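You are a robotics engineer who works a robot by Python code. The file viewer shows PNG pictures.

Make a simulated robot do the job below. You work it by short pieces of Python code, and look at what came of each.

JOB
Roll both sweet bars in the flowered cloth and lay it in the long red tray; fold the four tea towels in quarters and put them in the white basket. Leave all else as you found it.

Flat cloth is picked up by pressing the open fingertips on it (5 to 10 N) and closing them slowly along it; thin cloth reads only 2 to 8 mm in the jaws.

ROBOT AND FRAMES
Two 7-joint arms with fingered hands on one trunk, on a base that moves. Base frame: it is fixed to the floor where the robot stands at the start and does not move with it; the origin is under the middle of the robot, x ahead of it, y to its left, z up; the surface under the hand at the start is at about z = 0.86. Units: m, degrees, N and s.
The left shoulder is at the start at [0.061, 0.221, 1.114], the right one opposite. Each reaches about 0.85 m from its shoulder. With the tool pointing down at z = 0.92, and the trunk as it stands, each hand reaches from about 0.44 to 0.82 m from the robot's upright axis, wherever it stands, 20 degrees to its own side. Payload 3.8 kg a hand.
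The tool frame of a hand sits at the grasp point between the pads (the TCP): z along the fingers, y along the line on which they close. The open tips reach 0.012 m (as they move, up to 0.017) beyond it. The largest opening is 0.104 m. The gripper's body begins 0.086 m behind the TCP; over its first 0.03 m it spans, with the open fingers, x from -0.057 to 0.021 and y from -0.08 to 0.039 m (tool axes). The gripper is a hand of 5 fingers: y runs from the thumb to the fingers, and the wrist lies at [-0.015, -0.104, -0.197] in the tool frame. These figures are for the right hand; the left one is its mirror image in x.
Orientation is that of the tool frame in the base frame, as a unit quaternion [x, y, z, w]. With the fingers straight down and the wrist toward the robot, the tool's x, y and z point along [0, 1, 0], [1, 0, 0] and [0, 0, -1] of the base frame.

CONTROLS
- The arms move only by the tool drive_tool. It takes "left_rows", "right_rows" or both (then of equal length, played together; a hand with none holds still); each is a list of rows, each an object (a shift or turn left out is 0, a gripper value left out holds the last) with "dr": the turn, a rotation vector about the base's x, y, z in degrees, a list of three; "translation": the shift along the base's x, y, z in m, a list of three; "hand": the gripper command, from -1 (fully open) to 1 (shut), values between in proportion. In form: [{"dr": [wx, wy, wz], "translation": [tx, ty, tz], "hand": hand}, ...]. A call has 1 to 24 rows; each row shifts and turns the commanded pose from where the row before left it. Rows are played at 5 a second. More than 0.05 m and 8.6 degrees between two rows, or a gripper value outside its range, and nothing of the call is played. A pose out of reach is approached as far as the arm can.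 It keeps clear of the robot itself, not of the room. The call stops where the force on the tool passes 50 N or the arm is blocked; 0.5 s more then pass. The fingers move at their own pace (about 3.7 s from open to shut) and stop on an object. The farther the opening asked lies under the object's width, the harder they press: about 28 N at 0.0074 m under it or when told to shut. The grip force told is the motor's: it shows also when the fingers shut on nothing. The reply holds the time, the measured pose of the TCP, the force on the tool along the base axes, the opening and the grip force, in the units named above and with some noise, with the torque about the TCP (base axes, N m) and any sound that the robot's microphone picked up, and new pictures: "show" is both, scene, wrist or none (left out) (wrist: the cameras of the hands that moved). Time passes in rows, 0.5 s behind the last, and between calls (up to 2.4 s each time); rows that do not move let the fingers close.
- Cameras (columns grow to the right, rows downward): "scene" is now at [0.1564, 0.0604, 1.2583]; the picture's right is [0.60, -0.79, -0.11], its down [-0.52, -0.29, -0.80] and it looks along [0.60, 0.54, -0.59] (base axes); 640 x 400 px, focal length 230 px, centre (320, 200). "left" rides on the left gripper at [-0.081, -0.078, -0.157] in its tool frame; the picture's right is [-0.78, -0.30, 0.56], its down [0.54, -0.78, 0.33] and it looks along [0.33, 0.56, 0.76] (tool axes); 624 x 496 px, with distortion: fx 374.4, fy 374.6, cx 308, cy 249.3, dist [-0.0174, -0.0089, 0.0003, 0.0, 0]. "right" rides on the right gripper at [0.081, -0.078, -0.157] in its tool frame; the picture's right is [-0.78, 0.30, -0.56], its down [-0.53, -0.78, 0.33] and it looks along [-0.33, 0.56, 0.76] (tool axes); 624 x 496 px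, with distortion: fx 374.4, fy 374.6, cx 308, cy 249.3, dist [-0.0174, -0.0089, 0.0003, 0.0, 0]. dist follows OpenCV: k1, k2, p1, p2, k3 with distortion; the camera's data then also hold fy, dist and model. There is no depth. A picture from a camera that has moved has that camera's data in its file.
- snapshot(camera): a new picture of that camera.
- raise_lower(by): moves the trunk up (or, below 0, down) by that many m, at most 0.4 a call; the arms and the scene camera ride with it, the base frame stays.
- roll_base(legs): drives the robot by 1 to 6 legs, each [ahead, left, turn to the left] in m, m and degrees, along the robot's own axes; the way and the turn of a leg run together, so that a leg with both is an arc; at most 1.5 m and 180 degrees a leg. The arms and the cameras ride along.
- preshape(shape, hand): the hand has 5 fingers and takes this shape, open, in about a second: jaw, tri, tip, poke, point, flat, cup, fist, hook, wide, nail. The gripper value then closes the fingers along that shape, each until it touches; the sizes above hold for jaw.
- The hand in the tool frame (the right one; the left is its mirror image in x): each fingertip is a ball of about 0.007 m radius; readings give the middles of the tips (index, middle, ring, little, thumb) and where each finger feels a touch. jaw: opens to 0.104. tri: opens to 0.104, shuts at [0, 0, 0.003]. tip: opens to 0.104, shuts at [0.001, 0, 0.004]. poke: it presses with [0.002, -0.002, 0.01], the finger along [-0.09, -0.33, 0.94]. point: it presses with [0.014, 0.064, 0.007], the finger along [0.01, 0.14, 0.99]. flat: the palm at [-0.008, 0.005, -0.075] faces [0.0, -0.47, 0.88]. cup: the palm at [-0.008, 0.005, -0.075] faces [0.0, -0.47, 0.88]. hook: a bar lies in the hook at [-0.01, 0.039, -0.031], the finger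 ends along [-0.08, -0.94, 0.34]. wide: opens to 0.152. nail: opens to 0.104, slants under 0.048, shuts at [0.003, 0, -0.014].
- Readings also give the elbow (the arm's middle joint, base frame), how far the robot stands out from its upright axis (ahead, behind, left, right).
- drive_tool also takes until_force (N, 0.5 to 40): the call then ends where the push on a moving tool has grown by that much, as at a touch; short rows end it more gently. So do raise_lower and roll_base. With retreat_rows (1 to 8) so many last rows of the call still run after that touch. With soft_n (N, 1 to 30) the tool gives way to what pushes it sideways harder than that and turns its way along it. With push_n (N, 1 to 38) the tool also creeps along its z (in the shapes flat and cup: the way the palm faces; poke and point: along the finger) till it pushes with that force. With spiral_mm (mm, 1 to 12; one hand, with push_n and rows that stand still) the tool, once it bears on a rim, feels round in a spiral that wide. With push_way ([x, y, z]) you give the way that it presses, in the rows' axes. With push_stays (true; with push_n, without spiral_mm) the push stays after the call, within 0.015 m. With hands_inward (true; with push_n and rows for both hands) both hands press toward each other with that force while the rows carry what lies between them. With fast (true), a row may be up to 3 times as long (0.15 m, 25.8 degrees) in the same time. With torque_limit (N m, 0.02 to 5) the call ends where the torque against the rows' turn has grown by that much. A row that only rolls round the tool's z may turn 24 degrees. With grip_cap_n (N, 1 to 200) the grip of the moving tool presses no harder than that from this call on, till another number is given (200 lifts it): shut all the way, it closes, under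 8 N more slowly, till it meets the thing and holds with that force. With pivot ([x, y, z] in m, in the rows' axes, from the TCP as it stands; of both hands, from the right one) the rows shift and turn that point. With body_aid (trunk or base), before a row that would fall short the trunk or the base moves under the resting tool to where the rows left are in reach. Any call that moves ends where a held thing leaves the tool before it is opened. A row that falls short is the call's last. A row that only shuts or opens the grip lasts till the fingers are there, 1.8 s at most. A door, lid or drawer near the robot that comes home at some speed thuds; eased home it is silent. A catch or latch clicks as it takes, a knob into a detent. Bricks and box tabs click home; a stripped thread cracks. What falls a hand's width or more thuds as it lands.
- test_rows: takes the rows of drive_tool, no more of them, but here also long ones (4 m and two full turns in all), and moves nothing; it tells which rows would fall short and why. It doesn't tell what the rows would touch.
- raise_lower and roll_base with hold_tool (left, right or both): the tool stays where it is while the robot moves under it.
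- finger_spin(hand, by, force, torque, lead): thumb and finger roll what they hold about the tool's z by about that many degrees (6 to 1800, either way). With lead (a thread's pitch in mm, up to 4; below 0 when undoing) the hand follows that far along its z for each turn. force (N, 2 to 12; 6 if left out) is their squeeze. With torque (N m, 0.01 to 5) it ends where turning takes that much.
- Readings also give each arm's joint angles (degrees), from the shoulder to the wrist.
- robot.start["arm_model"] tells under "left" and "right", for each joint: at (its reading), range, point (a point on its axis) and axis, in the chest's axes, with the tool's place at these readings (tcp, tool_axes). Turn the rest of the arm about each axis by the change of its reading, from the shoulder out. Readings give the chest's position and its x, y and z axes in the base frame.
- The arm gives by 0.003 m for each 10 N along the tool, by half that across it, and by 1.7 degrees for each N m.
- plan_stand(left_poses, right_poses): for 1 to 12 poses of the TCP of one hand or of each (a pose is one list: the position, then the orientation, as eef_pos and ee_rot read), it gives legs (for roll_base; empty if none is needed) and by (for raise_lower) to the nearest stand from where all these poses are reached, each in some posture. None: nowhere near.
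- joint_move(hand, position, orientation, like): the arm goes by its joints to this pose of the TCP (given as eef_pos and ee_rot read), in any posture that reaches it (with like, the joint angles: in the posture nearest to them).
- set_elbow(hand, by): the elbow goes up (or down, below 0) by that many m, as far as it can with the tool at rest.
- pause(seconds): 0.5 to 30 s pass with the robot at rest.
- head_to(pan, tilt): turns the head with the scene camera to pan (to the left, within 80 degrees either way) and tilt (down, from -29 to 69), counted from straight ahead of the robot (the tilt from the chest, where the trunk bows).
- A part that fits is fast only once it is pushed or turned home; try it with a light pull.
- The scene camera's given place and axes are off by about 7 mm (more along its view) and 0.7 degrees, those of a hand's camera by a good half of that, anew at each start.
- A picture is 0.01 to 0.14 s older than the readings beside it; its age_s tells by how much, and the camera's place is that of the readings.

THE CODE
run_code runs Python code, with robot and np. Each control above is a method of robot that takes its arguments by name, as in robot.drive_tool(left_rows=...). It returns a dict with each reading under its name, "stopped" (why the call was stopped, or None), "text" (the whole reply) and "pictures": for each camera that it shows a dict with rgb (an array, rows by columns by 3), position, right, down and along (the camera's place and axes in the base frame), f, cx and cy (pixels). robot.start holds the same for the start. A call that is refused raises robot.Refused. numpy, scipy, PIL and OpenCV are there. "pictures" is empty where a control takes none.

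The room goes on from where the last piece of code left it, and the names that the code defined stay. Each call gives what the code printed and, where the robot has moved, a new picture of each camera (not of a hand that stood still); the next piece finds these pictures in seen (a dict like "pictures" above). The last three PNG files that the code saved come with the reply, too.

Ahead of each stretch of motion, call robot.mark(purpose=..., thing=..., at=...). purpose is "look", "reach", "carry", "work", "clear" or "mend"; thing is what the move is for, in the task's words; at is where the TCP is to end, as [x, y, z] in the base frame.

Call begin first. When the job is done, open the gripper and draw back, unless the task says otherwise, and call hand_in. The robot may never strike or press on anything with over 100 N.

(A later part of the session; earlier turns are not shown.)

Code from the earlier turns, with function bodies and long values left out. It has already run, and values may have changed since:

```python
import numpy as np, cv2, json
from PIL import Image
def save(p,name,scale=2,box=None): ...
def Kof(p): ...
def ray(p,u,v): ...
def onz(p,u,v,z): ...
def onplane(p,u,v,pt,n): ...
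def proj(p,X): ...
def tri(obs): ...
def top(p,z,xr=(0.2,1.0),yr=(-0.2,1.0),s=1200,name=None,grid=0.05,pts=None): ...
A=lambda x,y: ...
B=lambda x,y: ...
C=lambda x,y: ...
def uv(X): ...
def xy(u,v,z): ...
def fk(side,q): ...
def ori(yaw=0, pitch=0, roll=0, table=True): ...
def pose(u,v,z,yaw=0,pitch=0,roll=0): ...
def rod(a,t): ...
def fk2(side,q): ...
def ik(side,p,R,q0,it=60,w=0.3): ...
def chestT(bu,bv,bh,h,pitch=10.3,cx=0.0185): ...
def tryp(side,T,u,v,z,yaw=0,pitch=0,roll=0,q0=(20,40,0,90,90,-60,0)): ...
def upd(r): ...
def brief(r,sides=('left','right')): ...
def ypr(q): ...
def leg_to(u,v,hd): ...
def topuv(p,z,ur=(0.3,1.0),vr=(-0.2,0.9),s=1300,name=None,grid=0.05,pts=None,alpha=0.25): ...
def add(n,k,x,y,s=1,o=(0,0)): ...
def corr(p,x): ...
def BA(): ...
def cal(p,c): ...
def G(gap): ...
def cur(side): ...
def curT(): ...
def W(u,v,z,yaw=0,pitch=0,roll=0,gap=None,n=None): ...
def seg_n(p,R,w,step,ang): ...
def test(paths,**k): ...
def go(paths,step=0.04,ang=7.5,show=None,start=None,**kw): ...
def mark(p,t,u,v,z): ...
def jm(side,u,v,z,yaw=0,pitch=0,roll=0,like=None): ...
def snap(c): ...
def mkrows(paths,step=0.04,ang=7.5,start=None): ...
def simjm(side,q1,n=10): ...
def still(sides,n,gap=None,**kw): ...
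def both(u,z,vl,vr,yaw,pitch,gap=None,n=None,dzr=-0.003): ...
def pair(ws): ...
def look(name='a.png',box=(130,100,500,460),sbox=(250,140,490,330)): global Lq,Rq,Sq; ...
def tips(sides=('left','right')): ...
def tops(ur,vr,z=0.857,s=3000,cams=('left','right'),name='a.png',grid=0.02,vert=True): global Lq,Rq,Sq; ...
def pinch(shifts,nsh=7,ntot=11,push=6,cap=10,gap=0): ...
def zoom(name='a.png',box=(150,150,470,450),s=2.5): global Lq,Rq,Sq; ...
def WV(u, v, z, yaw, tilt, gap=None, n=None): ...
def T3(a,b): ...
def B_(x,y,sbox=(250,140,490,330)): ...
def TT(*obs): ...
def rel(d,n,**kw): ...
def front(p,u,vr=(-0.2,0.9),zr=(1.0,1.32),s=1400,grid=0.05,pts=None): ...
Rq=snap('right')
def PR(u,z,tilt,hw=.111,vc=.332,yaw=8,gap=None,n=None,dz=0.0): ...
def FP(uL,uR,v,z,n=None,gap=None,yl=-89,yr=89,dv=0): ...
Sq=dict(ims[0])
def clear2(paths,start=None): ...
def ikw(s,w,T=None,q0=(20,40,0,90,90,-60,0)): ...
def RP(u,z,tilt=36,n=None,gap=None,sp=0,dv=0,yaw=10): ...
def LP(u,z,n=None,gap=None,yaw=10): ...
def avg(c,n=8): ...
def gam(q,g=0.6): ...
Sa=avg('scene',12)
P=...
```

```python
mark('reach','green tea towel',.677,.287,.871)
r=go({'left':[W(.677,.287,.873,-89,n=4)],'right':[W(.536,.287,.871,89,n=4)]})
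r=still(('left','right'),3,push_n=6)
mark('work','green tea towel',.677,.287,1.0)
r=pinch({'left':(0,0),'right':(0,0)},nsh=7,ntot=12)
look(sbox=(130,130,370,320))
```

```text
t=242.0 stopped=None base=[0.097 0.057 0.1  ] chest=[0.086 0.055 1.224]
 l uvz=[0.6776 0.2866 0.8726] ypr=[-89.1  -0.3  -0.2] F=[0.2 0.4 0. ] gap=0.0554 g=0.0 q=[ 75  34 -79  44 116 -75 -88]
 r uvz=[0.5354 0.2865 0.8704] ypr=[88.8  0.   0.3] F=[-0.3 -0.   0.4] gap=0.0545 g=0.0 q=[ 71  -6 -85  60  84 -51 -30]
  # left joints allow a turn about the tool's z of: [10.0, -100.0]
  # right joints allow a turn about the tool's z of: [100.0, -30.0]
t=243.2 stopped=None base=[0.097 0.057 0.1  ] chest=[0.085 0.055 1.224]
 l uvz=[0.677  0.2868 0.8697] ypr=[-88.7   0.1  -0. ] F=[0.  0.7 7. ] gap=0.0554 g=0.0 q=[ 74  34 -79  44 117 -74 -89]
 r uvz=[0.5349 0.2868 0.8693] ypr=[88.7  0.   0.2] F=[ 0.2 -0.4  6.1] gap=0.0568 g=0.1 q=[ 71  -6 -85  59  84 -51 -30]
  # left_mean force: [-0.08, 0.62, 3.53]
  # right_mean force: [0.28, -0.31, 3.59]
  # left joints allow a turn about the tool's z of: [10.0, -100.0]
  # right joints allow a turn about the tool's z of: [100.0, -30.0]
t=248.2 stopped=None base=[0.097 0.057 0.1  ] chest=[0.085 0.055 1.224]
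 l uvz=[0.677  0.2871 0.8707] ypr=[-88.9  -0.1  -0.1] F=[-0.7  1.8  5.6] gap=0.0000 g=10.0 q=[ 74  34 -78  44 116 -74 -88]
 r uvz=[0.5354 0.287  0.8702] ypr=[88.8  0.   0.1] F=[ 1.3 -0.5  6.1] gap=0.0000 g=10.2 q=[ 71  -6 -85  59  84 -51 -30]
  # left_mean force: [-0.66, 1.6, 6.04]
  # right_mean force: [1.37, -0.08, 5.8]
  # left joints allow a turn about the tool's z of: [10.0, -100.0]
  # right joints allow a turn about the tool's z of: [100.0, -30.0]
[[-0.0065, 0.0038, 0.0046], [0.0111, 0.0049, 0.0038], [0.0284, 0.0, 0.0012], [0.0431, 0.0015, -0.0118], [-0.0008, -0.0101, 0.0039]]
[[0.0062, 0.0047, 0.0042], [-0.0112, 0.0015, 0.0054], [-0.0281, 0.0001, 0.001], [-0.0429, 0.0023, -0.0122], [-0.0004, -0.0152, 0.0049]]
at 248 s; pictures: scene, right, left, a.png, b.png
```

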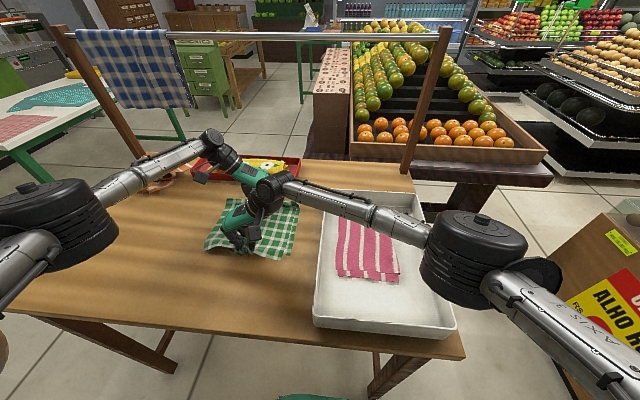

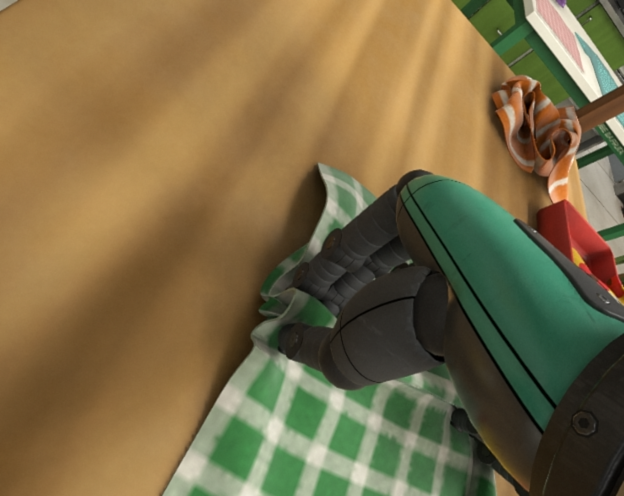

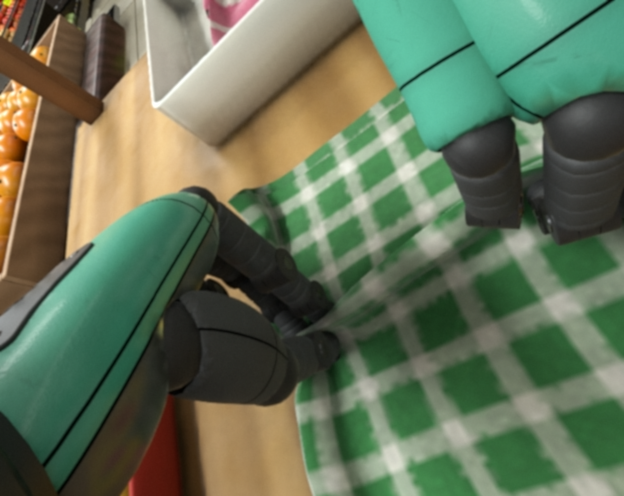

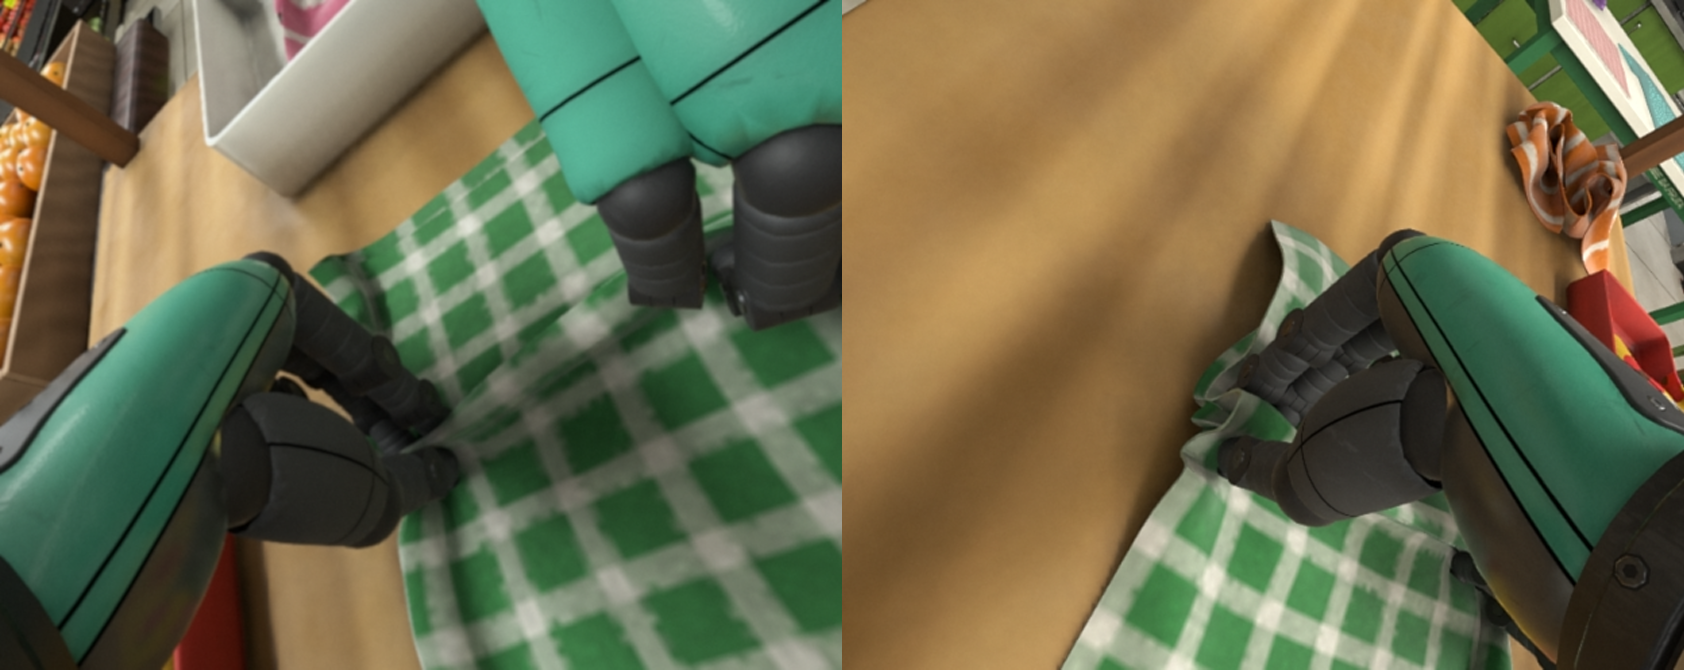

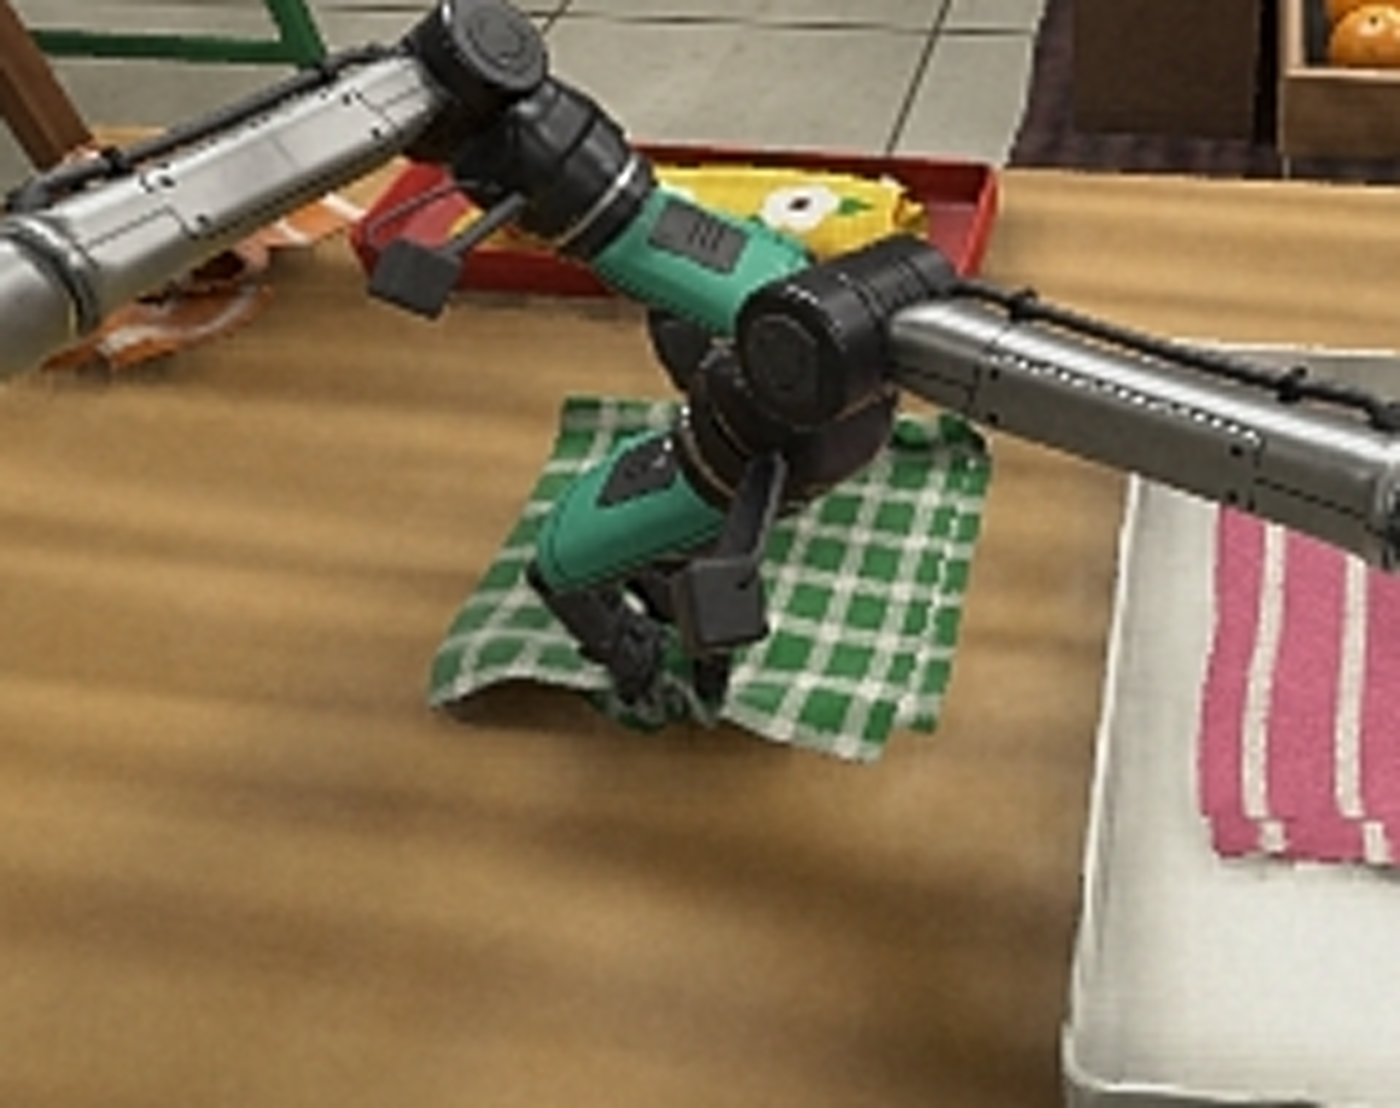

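```python
r=go(pair([FP(.677,.536,.287,.886,4),FP(.677,.535,.287,.95,6),FP(.672,.53,.287,1.0,5)]))
look(sbox=(150,130,350,290))
```

```text
t=251.8 stopped=None base=[0.097 0.057 0.1  ] chest=[0.086 0.055 1.224]
 l uvz=[0.6718 0.2874 0.9966] ypr=[-88.9  -0.3  -0.2] F=[-1.4  0.4 -0.3] gap=0.0000 g=9.8 q=[ 84  41 -75  58 114 -83 -75]
 r uvz=[0.5298 0.2868 0.9965] ypr=[89.2  0.1  0.1] F=[ 1.4  0.  -0.3] gap=0.0000 g=10.1 q=[ 87  -3 -86  70  94 -57 -21]
  # left joints allow a turn about the tool's z of: [30.0, -100.0]
  # right joints allow a turn about the tool's z of: [100.0, -40.0]
at 252 s; pictures: scene, right, left, a.png, b.png
```

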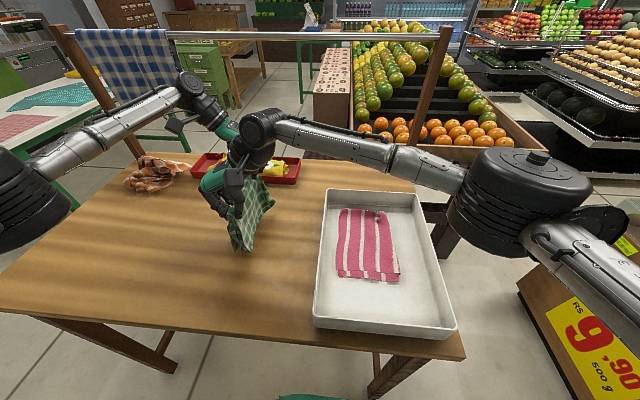

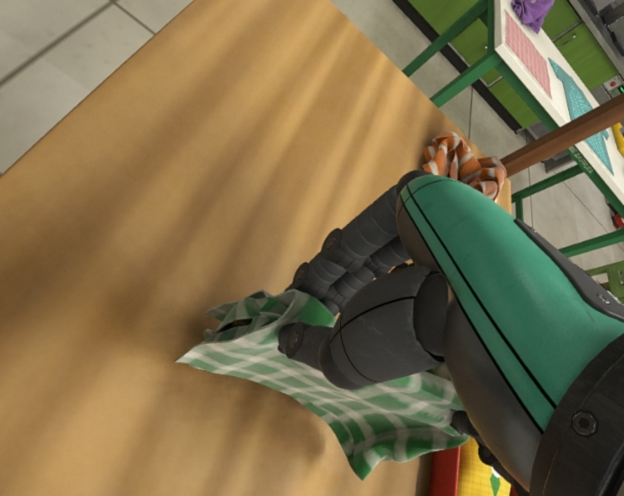

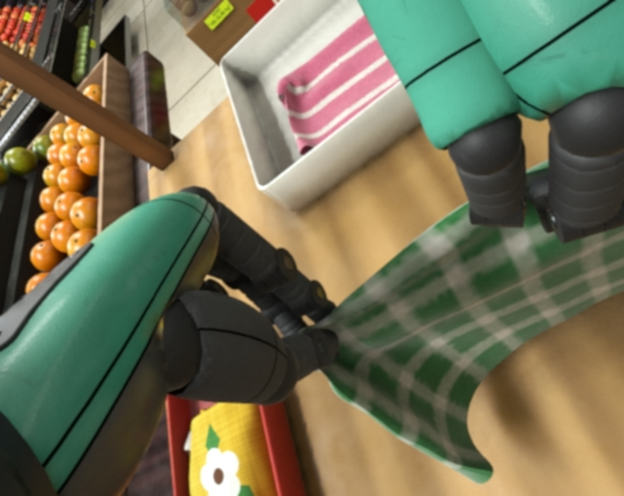

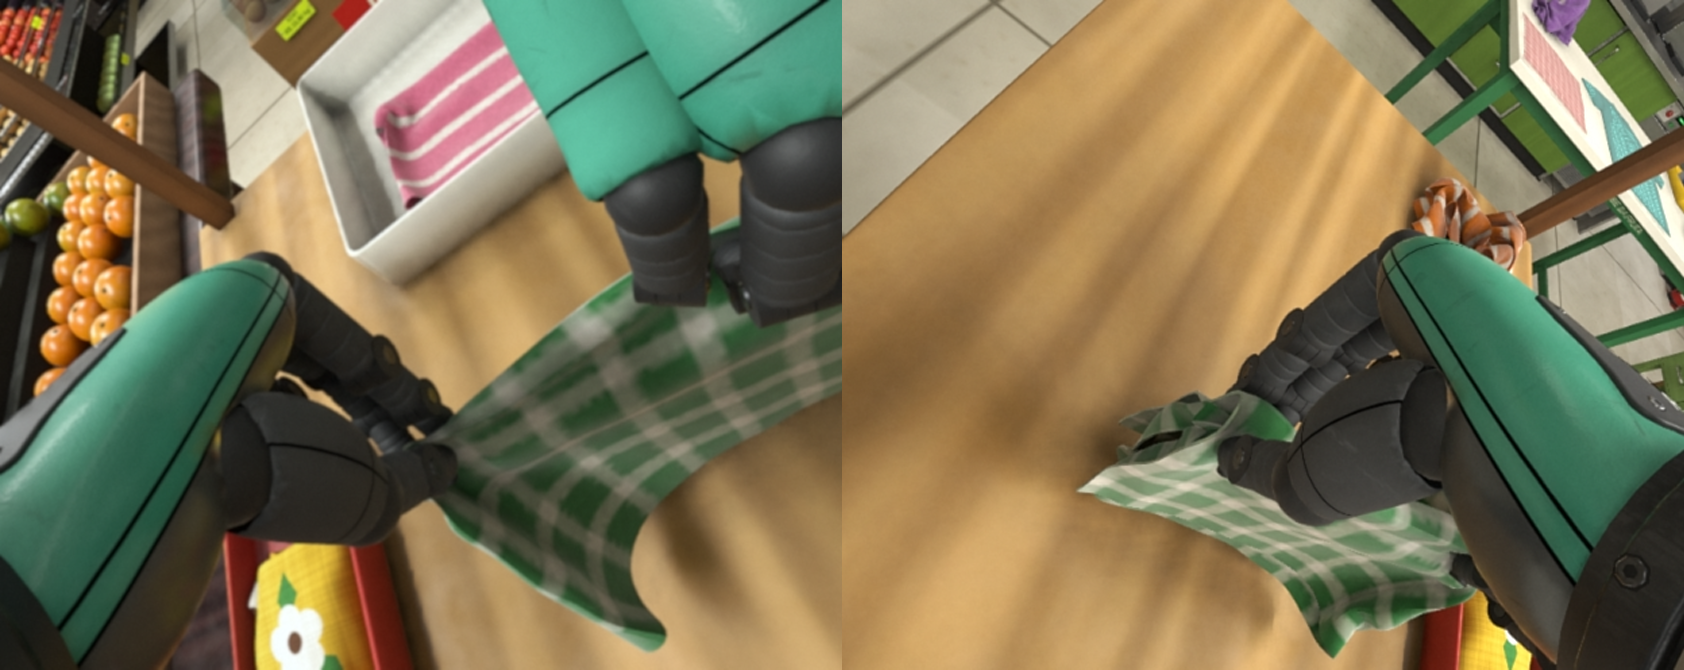

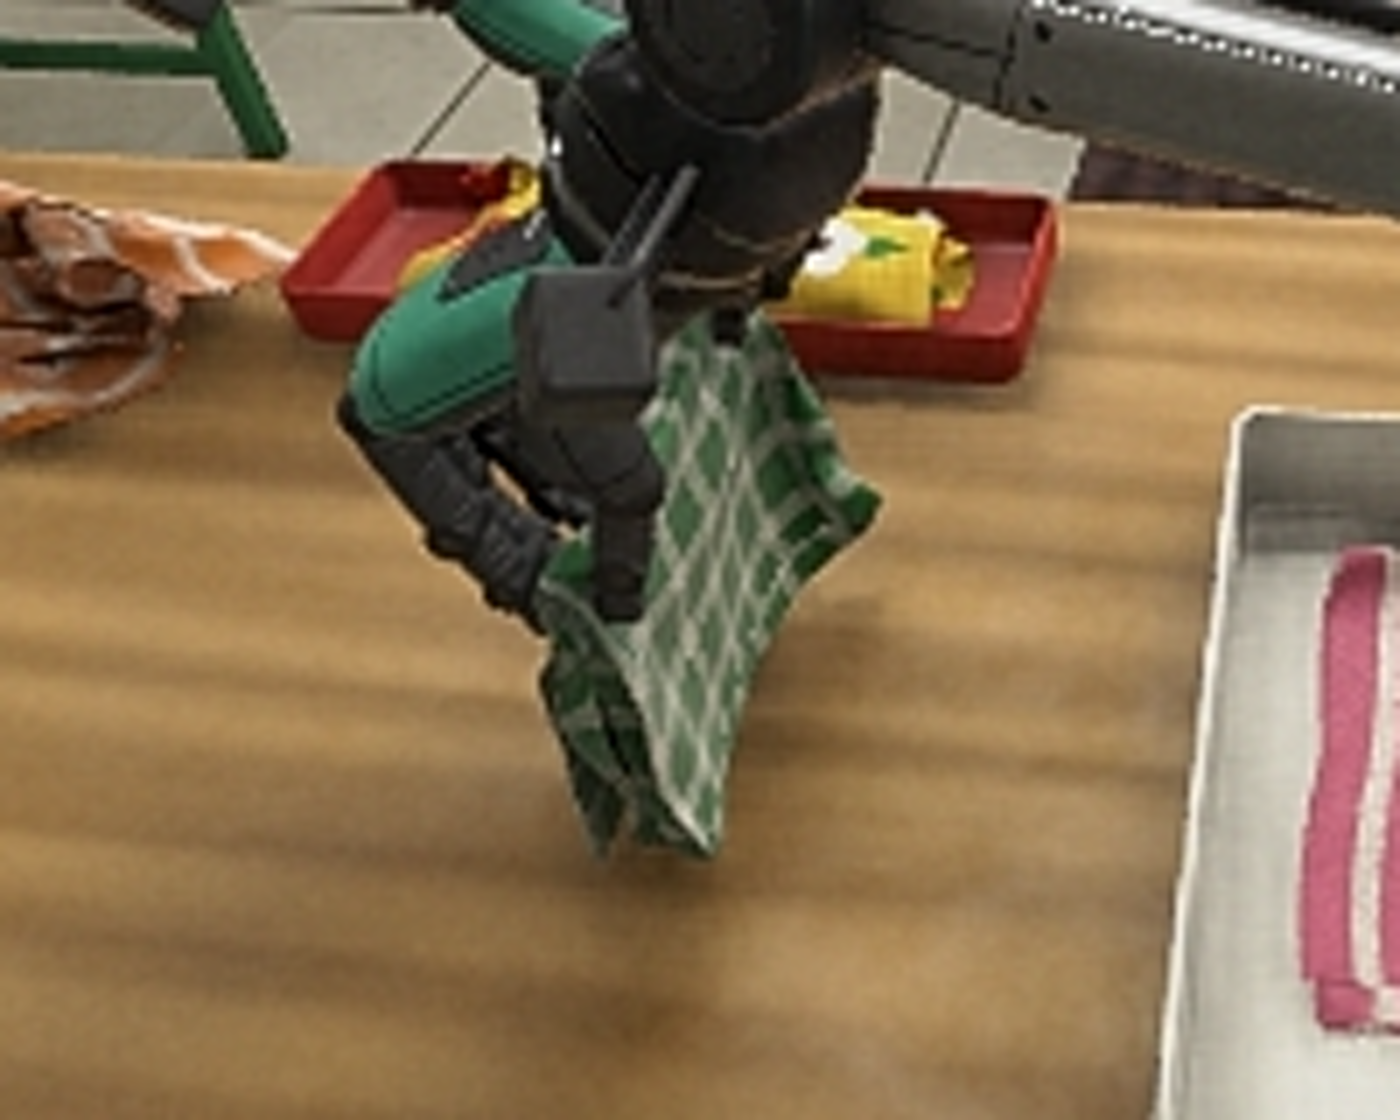

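```python
Sa=avg('scene',12);Ra=avg('right',8)
save(gam(Sa,0.55),'a.png',20,(215,200,275,260))
save(gam(Ra,0.6),'b.png',8,(165,270,345,390))
```

```text
at 253 s; pictures: a.png, b.png
```

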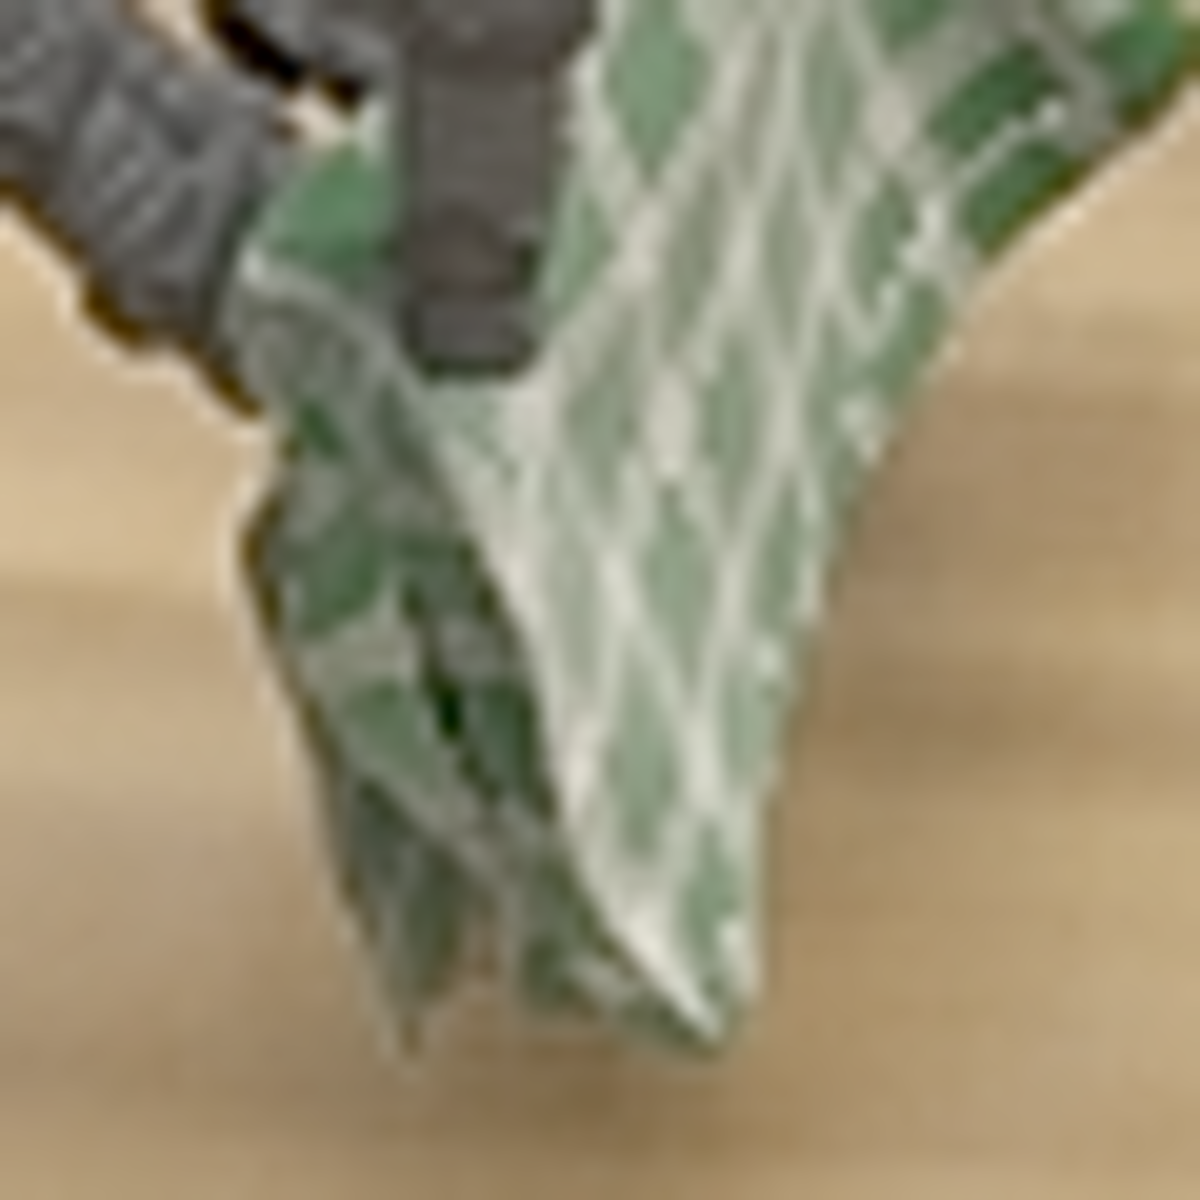

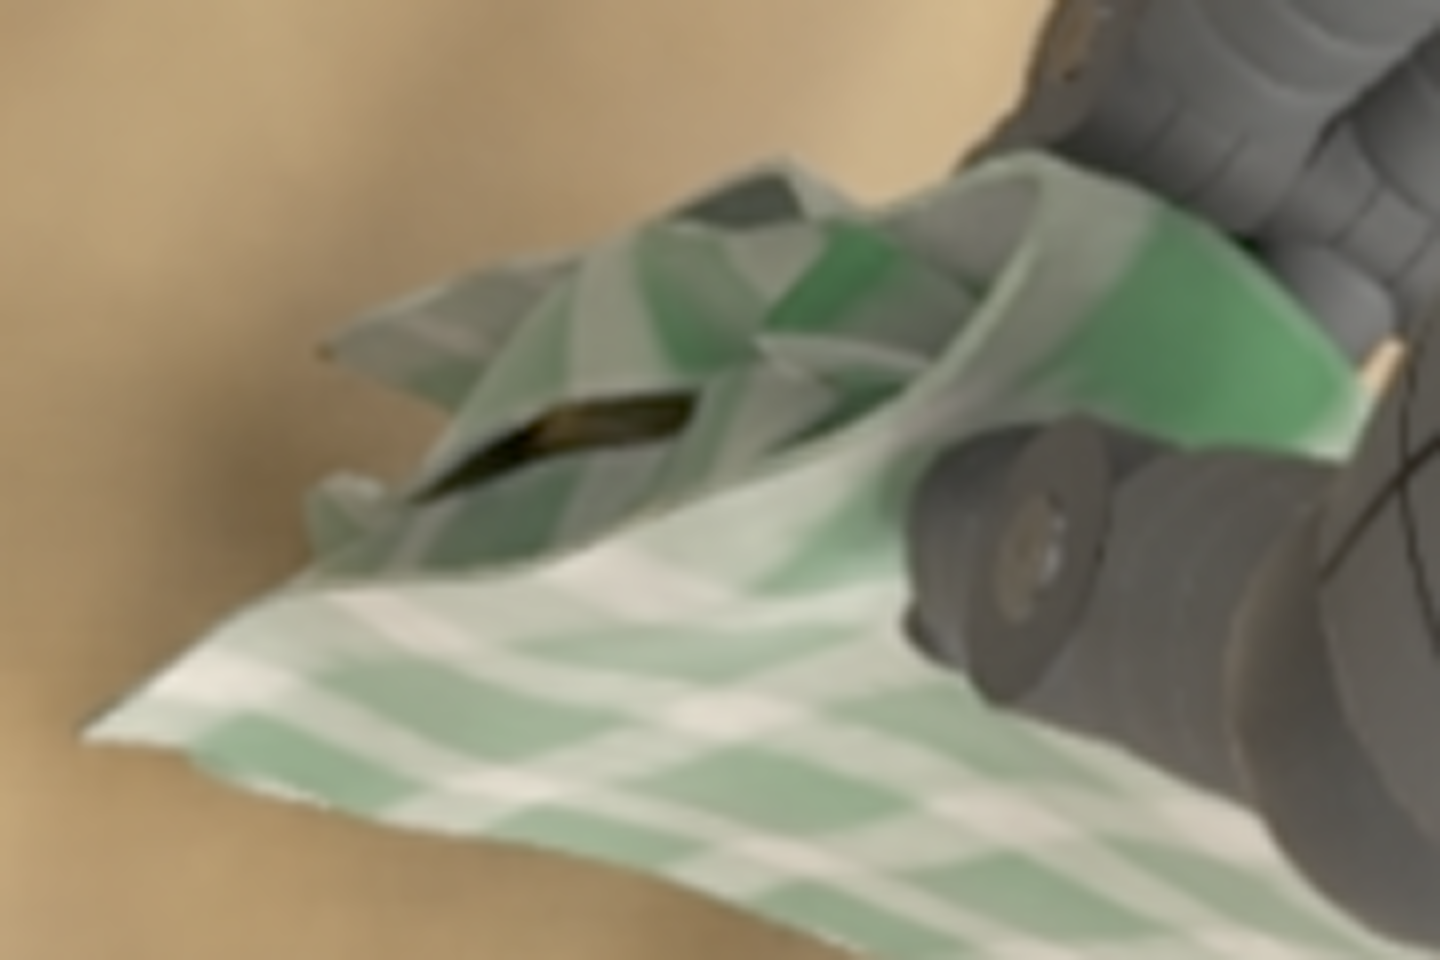

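```python
def Z_(x,y,box,s): return (box[0]+(x+.5)/s-.5,box[1]+(y+.5)/s-.5)
sS=lambda x,y:(Sa,*Z_(x,y,(215,200),20)); sR=lambda x,y:(Ra,*Z_(x,y,(165,270),8))
for nm,a,b in [('outerL',(405,1055),(320,355)),('outerR',(720,1035),(85,740)),('lobe',(525,1005),(310,495)),('lobe2',(570,965),(350,485)),('apex',(500,850),(410,500)),('slit top',(405,590),(700,395)),('slit mid',(445,700),(540,420)),('left bulge',(290,650),(640,230)),('top',(250,260),(1040,160)),('outerL bend',(240,540),(780,165))]:
    print(nm,TT(sS(*a),sR(*b)))
print(uv(np.array(Ra['position'])),uv(np.array(Sa['position'])))
```

```text
outerL (array([0.5067, 0.3022, 0.882 ]), [0.002, 0.002])
outerR (array([0.4992, 0.2568, 0.9042]), [0.0007, 0.0007])
lobe (array([0.51  , 0.2871, 0.89  ]), [0.0013, 0.0013])
lobe2 (array([0.5133, 0.2855, 0.893 ]), [0.002, 0.002])
apex (array([0.5092, 0.2807, 0.9235]), [0.0018, 0.0018])
slit top (array([0.5142, 0.2834, 0.964 ]), [0.0012, 0.0012])
slit mid (array([0.5076, 0.2798, 0.9533]), [0.0008, 0.0008])
left bulge (array([0.5055, 0.2929, 0.9631]), [0.0016, 0.0016])
top (array([0.5037, 0.2776, 1.0286]), [0.0011, 0.0011])
outerL bend (array([0.5082, 0.2953, 0.9781]), [0.0015, 0.0015])
[0.4471 0.2056 1.1543] [0.2145 0.062  1.3597]
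at 253 s; pictures: none, as the robot has not moved
```

```python
La=avg('left',4)
def u8(q): p=dict(q); p['rgb']=np.clip(q['rgb'],0,255).astype(np.uint8); return p
ims=[]
for z in (0.862,0.87,0.878):
    ims.append(np.hstack([topuv(u8(p),z,(0.56,0.74),(-0.11,0.08),2200,grid=0.02) for p in (La,Sa)]))
Image.fromarray(np.vstack(ims)).save('a.png')
```

```text
at 253 s; pictures: a.png
```

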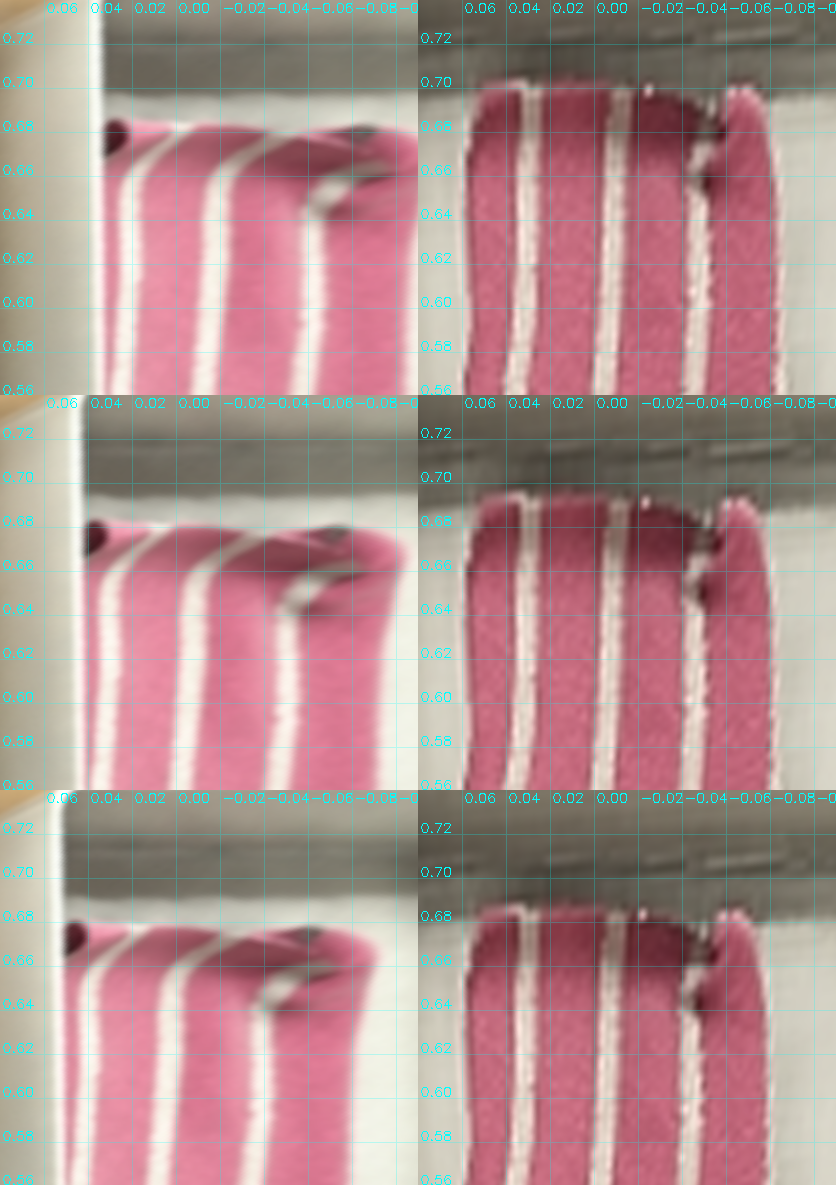

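```python
print(TT((Sq,*B_(882,497,(150,130,350,290))),(Rq,362,478)))
mark('carry','green tea towel',.62,-.06,.897)
P=pair([FP(.64,.498,.20,.982,4),FP(.622,.48,.12,.976,4),FP(.62,.478,.05,.968,4),FP(.62,.478,.02,.958,2)])
r=go(P)
look(sbox=(260,150,460,310))
```

```text
(array([0.6613, 0.2371, 0.9124]), [0.0009, 0.0009])
t=256.3 stopped=None base=[0.097 0.057 0.1  ] chest=[0.086 0.055 1.224]
 l uvz=[0.6198 0.02   0.9582] ypr=[-89.2   0.2   0.3] F=[-0.8  0.5 -0.3] gap=0.0000 g=10.5 q=[ 82  22 -83  73 104 -61 -46]
 r uvz=[0.4779 0.02   0.958 ] ypr=[89.2 -0.3  0. ] F=[ 0.4 -0.3  0.2] gap=0.0000 g=10.2 q=[ 81  50 -87 116  96 -54 -29]
  # left joints allow a turn about the tool's z of: [50.0, -100.0]
  # right joints allow a turn about the tool's z of: [170.0, -160.0]
at 257 s; pictures: scene, right, left, a.png, b.png
```

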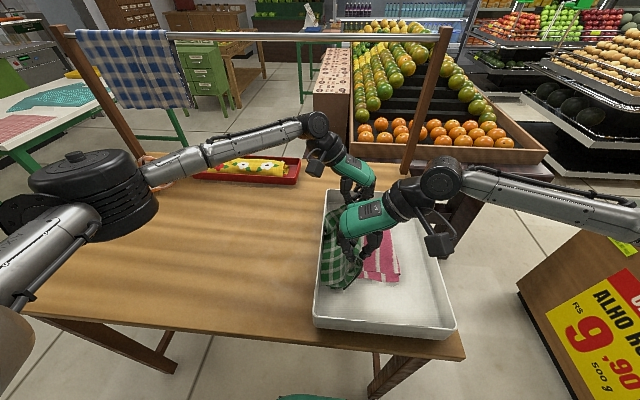

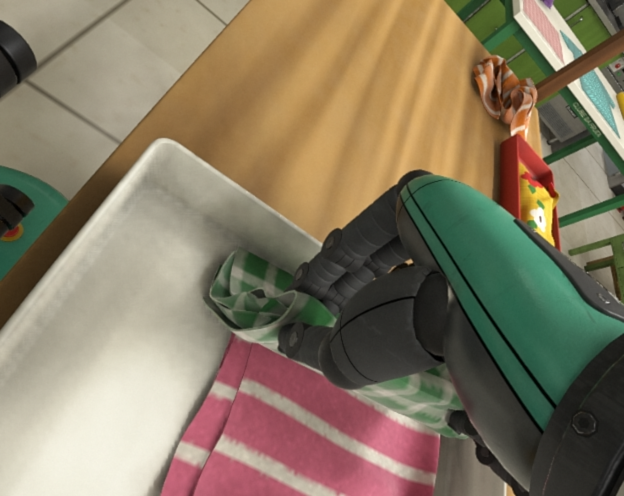

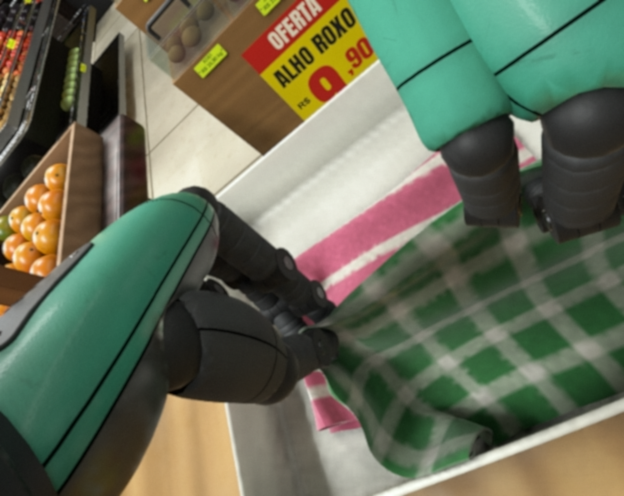

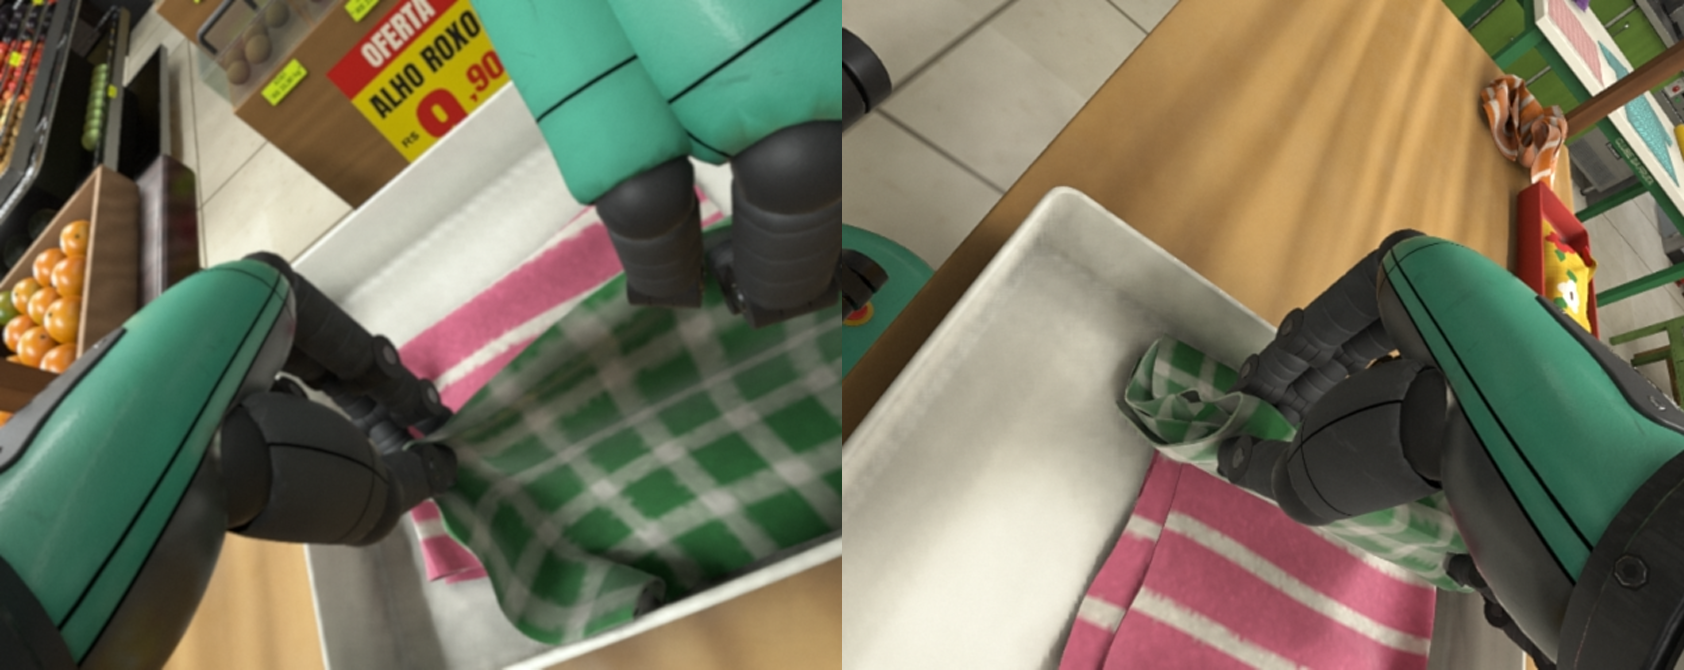

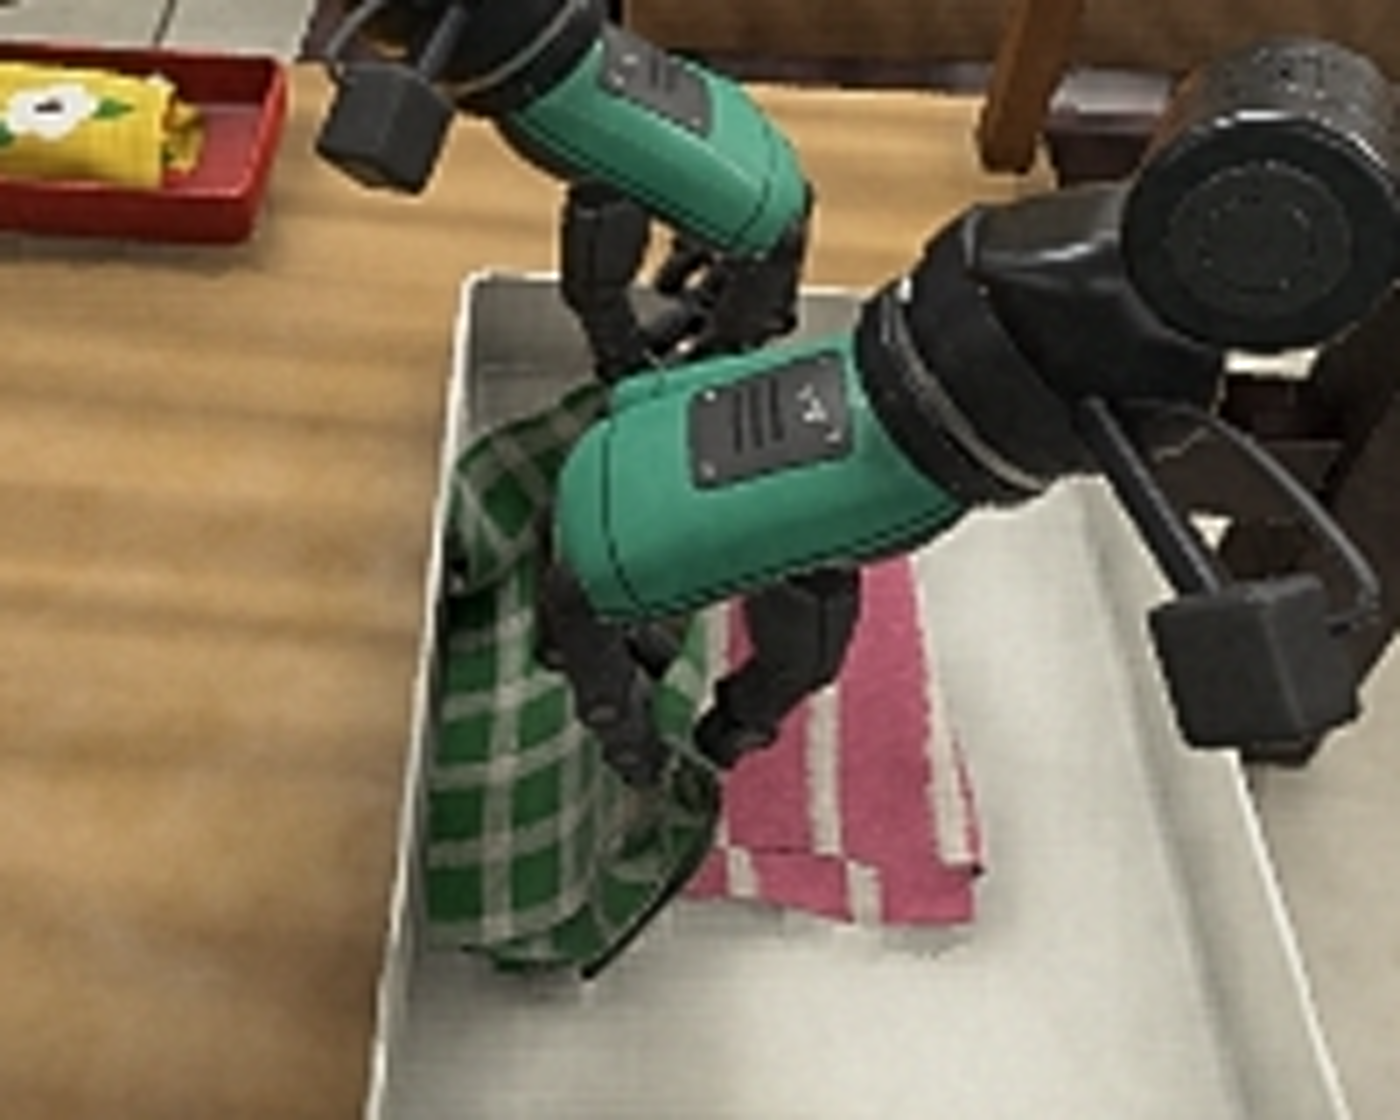

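```python
Sa=avg('scene',10);Ra=avg('right',6);La=avg('left',6)
save(gam(Sa,0.55),'a.png',12,(310,195,385,300))
save(gam(Ra,0.6),'b.png',8,(190,235,350,365))
save(gam(La,0.55),'c.png',5,(290,290,570,496))
```

```text
at 257 s; pictures: a.png, b.png, c.png
```

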